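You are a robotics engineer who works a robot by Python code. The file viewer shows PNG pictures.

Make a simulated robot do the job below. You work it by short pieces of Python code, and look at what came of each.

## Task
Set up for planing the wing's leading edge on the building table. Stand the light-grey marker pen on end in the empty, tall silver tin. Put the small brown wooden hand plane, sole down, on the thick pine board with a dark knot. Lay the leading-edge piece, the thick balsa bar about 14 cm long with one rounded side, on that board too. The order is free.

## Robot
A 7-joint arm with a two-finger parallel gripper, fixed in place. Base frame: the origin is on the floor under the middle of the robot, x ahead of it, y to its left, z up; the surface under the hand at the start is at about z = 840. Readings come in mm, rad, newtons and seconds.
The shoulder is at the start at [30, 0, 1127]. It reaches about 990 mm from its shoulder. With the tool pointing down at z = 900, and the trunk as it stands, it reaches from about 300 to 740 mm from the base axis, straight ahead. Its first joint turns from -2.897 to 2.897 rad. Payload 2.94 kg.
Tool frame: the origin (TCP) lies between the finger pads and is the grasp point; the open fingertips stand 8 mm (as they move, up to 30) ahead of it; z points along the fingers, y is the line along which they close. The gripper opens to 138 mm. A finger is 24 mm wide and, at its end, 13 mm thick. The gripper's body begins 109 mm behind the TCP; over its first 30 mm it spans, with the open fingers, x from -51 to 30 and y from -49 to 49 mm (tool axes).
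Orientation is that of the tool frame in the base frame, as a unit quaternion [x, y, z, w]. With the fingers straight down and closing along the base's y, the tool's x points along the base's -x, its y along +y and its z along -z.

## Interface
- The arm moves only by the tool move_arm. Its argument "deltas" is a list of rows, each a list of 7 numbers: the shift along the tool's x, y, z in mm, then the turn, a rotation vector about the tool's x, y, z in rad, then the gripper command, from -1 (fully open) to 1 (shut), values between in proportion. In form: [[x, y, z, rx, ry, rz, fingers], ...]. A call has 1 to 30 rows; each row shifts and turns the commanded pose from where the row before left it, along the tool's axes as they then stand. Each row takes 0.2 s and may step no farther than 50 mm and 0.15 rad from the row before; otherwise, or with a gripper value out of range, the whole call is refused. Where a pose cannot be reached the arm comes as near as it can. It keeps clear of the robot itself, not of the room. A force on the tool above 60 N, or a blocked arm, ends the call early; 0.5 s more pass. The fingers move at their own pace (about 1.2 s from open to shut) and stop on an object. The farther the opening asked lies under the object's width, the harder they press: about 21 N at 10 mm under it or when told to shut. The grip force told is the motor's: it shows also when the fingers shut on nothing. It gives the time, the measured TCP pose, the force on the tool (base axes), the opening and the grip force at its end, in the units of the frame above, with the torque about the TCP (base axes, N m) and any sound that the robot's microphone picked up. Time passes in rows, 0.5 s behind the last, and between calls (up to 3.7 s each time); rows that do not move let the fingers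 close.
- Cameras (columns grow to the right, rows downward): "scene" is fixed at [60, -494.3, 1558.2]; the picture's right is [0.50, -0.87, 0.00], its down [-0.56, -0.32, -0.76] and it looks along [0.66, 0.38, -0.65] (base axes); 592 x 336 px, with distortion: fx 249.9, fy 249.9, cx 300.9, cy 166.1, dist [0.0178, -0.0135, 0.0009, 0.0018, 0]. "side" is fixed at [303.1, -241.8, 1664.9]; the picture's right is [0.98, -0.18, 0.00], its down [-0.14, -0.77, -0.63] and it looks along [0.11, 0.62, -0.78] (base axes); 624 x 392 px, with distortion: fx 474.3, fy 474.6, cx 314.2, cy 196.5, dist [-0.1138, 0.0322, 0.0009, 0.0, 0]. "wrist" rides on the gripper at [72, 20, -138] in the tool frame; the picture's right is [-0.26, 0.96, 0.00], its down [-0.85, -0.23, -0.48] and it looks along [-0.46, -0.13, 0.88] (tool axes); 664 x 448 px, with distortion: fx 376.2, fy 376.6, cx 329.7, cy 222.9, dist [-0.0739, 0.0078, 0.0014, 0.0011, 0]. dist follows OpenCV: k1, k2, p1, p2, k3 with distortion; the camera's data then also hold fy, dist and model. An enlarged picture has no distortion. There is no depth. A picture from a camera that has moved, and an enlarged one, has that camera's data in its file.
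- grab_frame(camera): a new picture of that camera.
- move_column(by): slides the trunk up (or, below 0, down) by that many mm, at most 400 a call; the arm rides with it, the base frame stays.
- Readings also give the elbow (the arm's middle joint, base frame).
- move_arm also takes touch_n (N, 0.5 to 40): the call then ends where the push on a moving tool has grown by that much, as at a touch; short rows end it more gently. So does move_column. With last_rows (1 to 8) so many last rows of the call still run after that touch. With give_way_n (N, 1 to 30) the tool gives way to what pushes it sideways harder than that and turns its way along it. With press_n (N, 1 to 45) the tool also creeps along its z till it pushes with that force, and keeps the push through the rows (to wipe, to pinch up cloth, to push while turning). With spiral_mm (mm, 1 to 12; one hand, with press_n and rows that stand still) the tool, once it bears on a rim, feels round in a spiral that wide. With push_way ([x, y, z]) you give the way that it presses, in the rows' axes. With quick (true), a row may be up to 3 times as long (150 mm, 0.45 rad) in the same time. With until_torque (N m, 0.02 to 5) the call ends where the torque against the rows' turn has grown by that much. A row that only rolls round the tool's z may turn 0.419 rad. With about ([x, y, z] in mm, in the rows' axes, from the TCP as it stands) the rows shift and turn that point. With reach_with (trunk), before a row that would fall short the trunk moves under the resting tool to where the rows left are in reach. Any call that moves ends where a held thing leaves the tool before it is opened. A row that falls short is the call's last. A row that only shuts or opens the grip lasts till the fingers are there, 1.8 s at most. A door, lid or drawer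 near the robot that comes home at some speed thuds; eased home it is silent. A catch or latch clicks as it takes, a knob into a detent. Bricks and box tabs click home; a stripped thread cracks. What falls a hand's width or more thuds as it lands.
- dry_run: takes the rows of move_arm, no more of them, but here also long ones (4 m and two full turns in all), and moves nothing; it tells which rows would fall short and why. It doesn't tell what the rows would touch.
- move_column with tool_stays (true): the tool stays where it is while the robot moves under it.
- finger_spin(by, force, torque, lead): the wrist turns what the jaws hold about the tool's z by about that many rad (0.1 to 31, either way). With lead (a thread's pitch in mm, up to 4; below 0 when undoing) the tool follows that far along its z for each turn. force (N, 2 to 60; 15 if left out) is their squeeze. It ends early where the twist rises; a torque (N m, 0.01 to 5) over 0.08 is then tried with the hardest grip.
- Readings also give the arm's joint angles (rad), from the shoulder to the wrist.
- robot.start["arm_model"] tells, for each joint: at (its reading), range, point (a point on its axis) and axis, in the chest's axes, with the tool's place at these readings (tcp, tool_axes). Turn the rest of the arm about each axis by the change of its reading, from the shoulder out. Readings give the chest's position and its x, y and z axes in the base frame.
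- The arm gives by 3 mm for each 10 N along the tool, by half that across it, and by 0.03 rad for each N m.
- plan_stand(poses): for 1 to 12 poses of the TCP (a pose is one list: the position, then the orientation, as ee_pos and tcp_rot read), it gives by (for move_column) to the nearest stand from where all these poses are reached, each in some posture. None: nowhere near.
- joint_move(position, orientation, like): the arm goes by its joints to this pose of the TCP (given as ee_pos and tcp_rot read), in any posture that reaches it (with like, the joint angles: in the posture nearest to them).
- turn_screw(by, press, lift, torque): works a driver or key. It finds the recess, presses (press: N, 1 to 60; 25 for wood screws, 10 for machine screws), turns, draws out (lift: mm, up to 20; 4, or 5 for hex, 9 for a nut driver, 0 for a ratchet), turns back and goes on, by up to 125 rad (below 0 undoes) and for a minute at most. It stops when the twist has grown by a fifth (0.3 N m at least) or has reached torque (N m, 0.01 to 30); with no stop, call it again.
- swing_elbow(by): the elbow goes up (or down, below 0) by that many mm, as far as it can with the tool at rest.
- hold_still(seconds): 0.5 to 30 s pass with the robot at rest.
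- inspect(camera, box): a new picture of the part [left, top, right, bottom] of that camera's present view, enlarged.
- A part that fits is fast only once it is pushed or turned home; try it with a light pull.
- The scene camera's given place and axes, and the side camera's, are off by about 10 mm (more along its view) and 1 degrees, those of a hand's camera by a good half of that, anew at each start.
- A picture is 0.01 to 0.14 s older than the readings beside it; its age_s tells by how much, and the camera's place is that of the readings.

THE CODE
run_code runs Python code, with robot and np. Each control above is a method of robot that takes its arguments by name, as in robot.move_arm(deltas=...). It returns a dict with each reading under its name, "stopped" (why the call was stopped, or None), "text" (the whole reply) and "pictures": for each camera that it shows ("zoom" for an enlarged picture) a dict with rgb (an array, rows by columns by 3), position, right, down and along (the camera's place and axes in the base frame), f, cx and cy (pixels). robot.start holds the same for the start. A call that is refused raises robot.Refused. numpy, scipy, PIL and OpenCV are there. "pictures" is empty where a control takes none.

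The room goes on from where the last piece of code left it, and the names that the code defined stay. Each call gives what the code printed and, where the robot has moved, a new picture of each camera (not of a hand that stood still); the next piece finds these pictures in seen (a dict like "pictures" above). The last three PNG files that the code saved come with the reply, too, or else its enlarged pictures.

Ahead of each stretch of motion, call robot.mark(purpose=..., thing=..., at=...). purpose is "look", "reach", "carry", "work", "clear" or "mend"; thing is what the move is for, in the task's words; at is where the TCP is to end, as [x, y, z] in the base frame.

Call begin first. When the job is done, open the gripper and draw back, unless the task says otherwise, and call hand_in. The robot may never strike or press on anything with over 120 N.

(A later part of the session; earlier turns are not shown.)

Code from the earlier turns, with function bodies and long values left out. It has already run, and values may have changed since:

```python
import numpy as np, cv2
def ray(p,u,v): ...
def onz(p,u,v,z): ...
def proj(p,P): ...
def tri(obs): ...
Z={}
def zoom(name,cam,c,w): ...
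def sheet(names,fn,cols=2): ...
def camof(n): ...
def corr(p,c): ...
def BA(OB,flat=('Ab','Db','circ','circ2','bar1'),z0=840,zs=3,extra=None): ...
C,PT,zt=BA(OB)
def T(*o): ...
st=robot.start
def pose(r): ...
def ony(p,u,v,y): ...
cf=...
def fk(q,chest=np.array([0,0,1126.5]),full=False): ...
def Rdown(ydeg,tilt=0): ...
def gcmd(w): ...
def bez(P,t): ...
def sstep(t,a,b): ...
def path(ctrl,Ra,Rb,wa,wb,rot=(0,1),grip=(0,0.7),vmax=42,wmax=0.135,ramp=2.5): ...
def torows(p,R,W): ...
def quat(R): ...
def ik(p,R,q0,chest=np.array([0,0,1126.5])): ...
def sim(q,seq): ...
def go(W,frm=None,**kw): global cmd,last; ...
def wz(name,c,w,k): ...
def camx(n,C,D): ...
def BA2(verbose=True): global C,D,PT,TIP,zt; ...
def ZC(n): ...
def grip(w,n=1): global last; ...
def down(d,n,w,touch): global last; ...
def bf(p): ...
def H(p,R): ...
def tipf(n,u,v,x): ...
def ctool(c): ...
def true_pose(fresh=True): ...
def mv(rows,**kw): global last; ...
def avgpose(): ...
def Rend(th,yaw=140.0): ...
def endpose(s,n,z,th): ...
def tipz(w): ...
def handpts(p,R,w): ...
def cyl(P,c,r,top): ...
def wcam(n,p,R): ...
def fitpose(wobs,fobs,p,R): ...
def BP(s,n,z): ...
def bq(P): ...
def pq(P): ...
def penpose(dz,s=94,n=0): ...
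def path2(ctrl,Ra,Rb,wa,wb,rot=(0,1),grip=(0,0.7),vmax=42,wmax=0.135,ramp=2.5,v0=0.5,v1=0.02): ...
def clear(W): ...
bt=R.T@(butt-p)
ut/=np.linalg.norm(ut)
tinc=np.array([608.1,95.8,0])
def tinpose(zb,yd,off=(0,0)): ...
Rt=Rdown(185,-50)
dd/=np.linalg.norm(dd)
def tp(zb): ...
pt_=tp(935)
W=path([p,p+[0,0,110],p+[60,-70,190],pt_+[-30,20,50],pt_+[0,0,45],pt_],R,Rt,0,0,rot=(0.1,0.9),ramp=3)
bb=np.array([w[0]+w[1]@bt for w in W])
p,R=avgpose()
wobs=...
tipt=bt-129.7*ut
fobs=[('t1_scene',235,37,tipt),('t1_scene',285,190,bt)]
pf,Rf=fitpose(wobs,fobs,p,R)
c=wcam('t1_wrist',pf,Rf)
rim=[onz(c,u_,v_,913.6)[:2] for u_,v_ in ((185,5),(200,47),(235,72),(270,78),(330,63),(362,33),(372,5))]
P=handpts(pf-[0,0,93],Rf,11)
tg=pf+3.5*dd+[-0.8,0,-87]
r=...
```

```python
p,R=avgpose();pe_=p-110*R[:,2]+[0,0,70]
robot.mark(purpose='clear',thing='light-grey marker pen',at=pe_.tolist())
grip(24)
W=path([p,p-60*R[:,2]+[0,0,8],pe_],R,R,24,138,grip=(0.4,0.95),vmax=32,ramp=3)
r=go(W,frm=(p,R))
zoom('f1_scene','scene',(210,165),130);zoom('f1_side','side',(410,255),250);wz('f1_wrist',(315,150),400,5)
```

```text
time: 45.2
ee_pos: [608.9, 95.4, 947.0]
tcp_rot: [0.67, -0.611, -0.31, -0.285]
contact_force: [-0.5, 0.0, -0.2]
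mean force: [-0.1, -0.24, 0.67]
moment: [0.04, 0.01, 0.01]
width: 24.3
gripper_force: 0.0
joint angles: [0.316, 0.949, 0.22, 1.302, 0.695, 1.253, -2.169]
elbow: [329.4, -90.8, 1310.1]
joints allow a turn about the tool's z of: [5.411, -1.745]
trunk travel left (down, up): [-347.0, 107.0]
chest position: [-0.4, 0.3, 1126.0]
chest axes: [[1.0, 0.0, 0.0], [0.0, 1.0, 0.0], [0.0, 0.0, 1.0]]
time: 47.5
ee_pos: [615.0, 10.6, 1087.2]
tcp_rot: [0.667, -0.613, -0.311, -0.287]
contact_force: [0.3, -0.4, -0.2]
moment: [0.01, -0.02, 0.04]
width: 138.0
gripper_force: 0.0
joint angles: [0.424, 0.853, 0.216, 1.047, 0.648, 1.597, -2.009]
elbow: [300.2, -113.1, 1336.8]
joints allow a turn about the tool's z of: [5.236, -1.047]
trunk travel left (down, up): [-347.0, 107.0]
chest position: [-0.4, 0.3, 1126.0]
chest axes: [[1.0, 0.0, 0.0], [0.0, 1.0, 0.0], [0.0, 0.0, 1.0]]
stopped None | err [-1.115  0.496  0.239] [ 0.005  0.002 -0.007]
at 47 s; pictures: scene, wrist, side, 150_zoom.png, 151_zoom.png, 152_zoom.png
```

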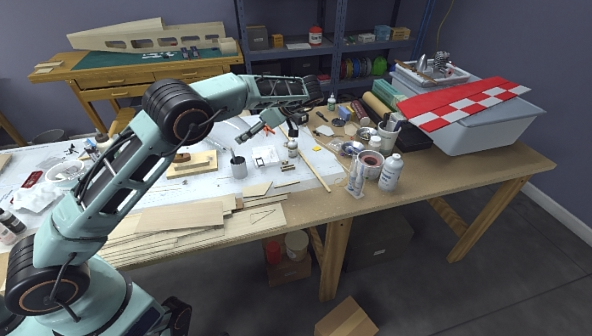

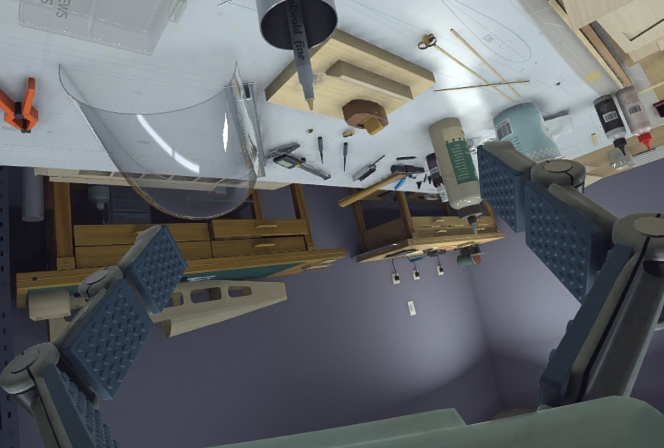

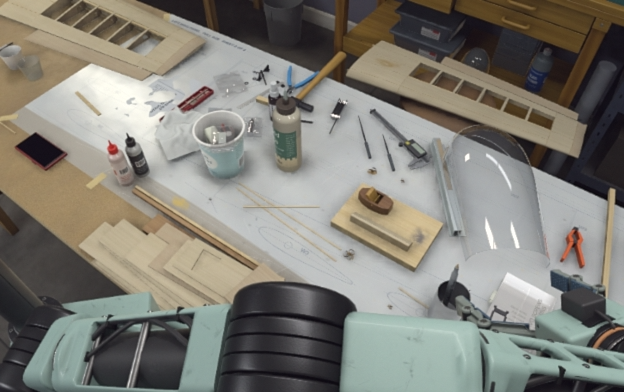

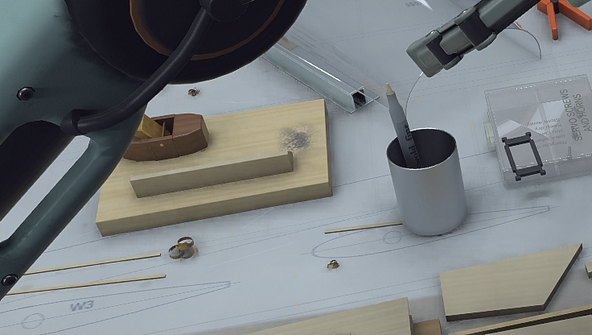

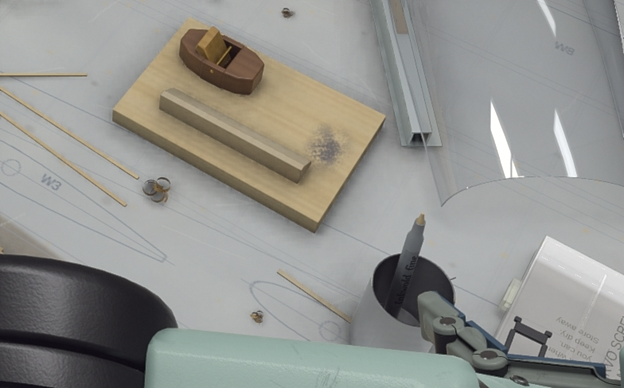

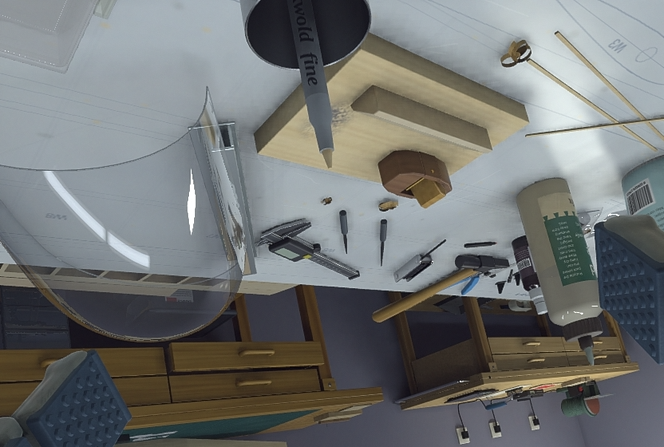

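```python
tipP=T(('f1_scene',388,83),('f1_side',422,214));rr=np.linalg.norm(tipP[:2]-tinc[:2]);print('lean',np.degrees(np.arctan2(rr-23,tipP[2]-913.6)))
print(robot.hold_still(seconds=1.5)['time'])
zoom('f2_scene','scene',(210,165),130);zoom('f2_side','side',(410,255),250)
sheet(['f1_scene','f2_scene','f1_side','f2_side'],'fin.png')
Z['s0_side']=st['pictures']['side'];Z['s1_side']=robot.grab_frame(camera='side')['pictures']['side'];Z['s0_scene']=st['pictures']['scene'];Z['s1_scene']=robot.grab_frame(camera='scene')['pictures']['scene']
sheet(['s0_side','s1_side','s0_scene','s1_scene'],'cmp.png')
```

```text
[610.736 123.265 973.615] [0.5 0.5]
lean 4.37481764109381
49.0
at 49 s; pictures: scene, wrist, side, fin.png, cmp.png
```

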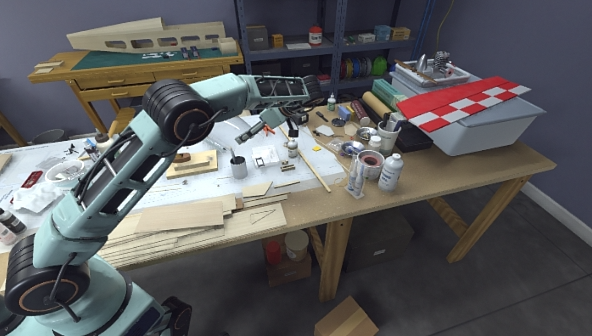

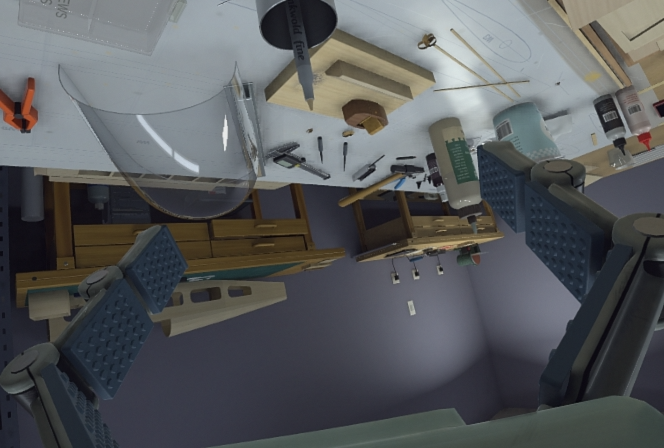

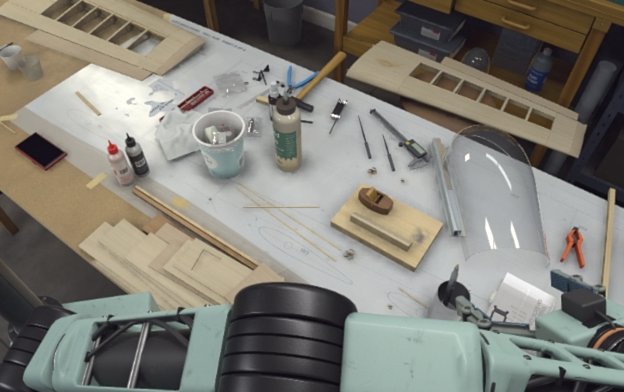

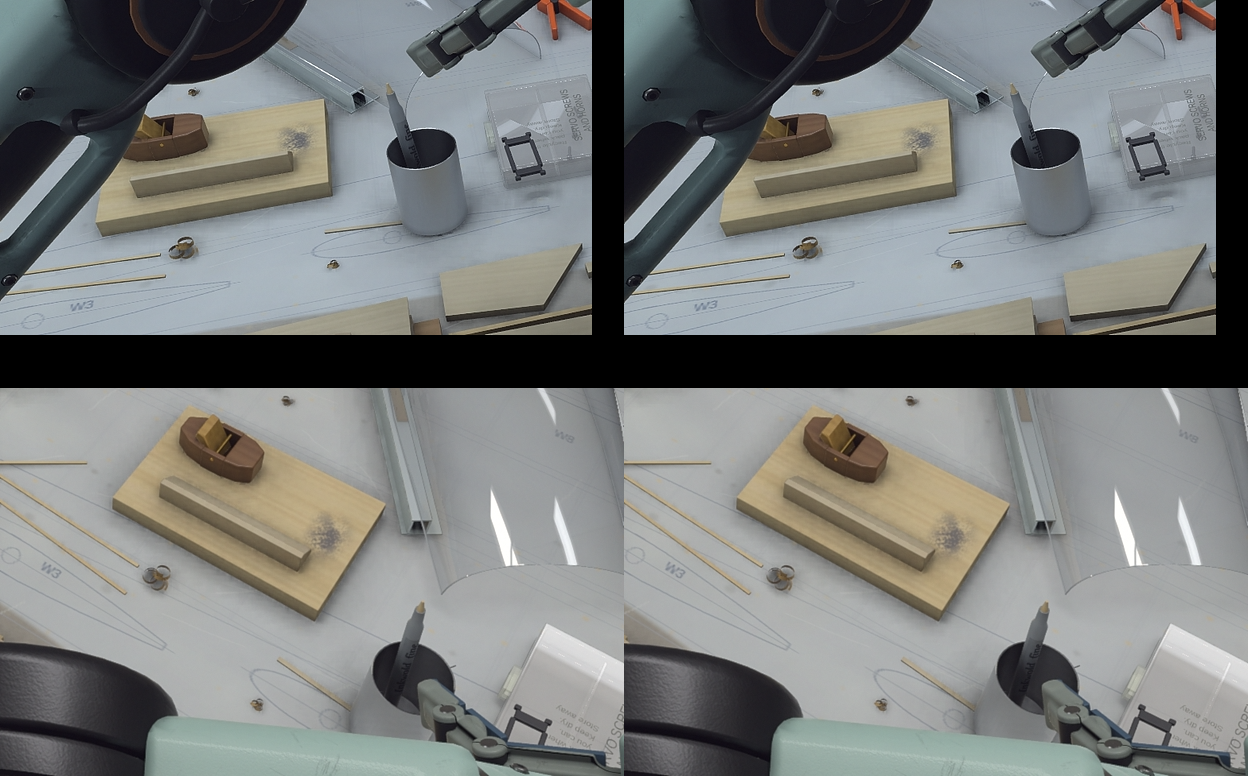

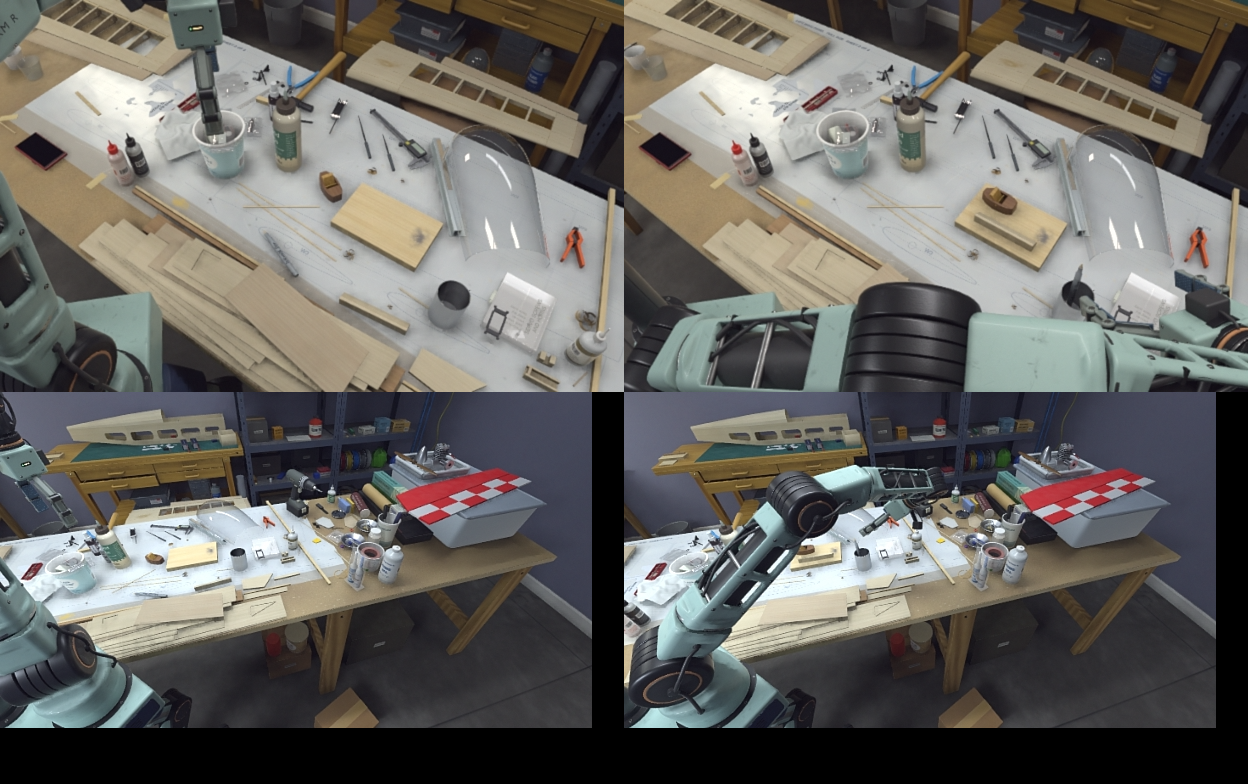

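Request:
hand_in()

```text
Handed in.
```

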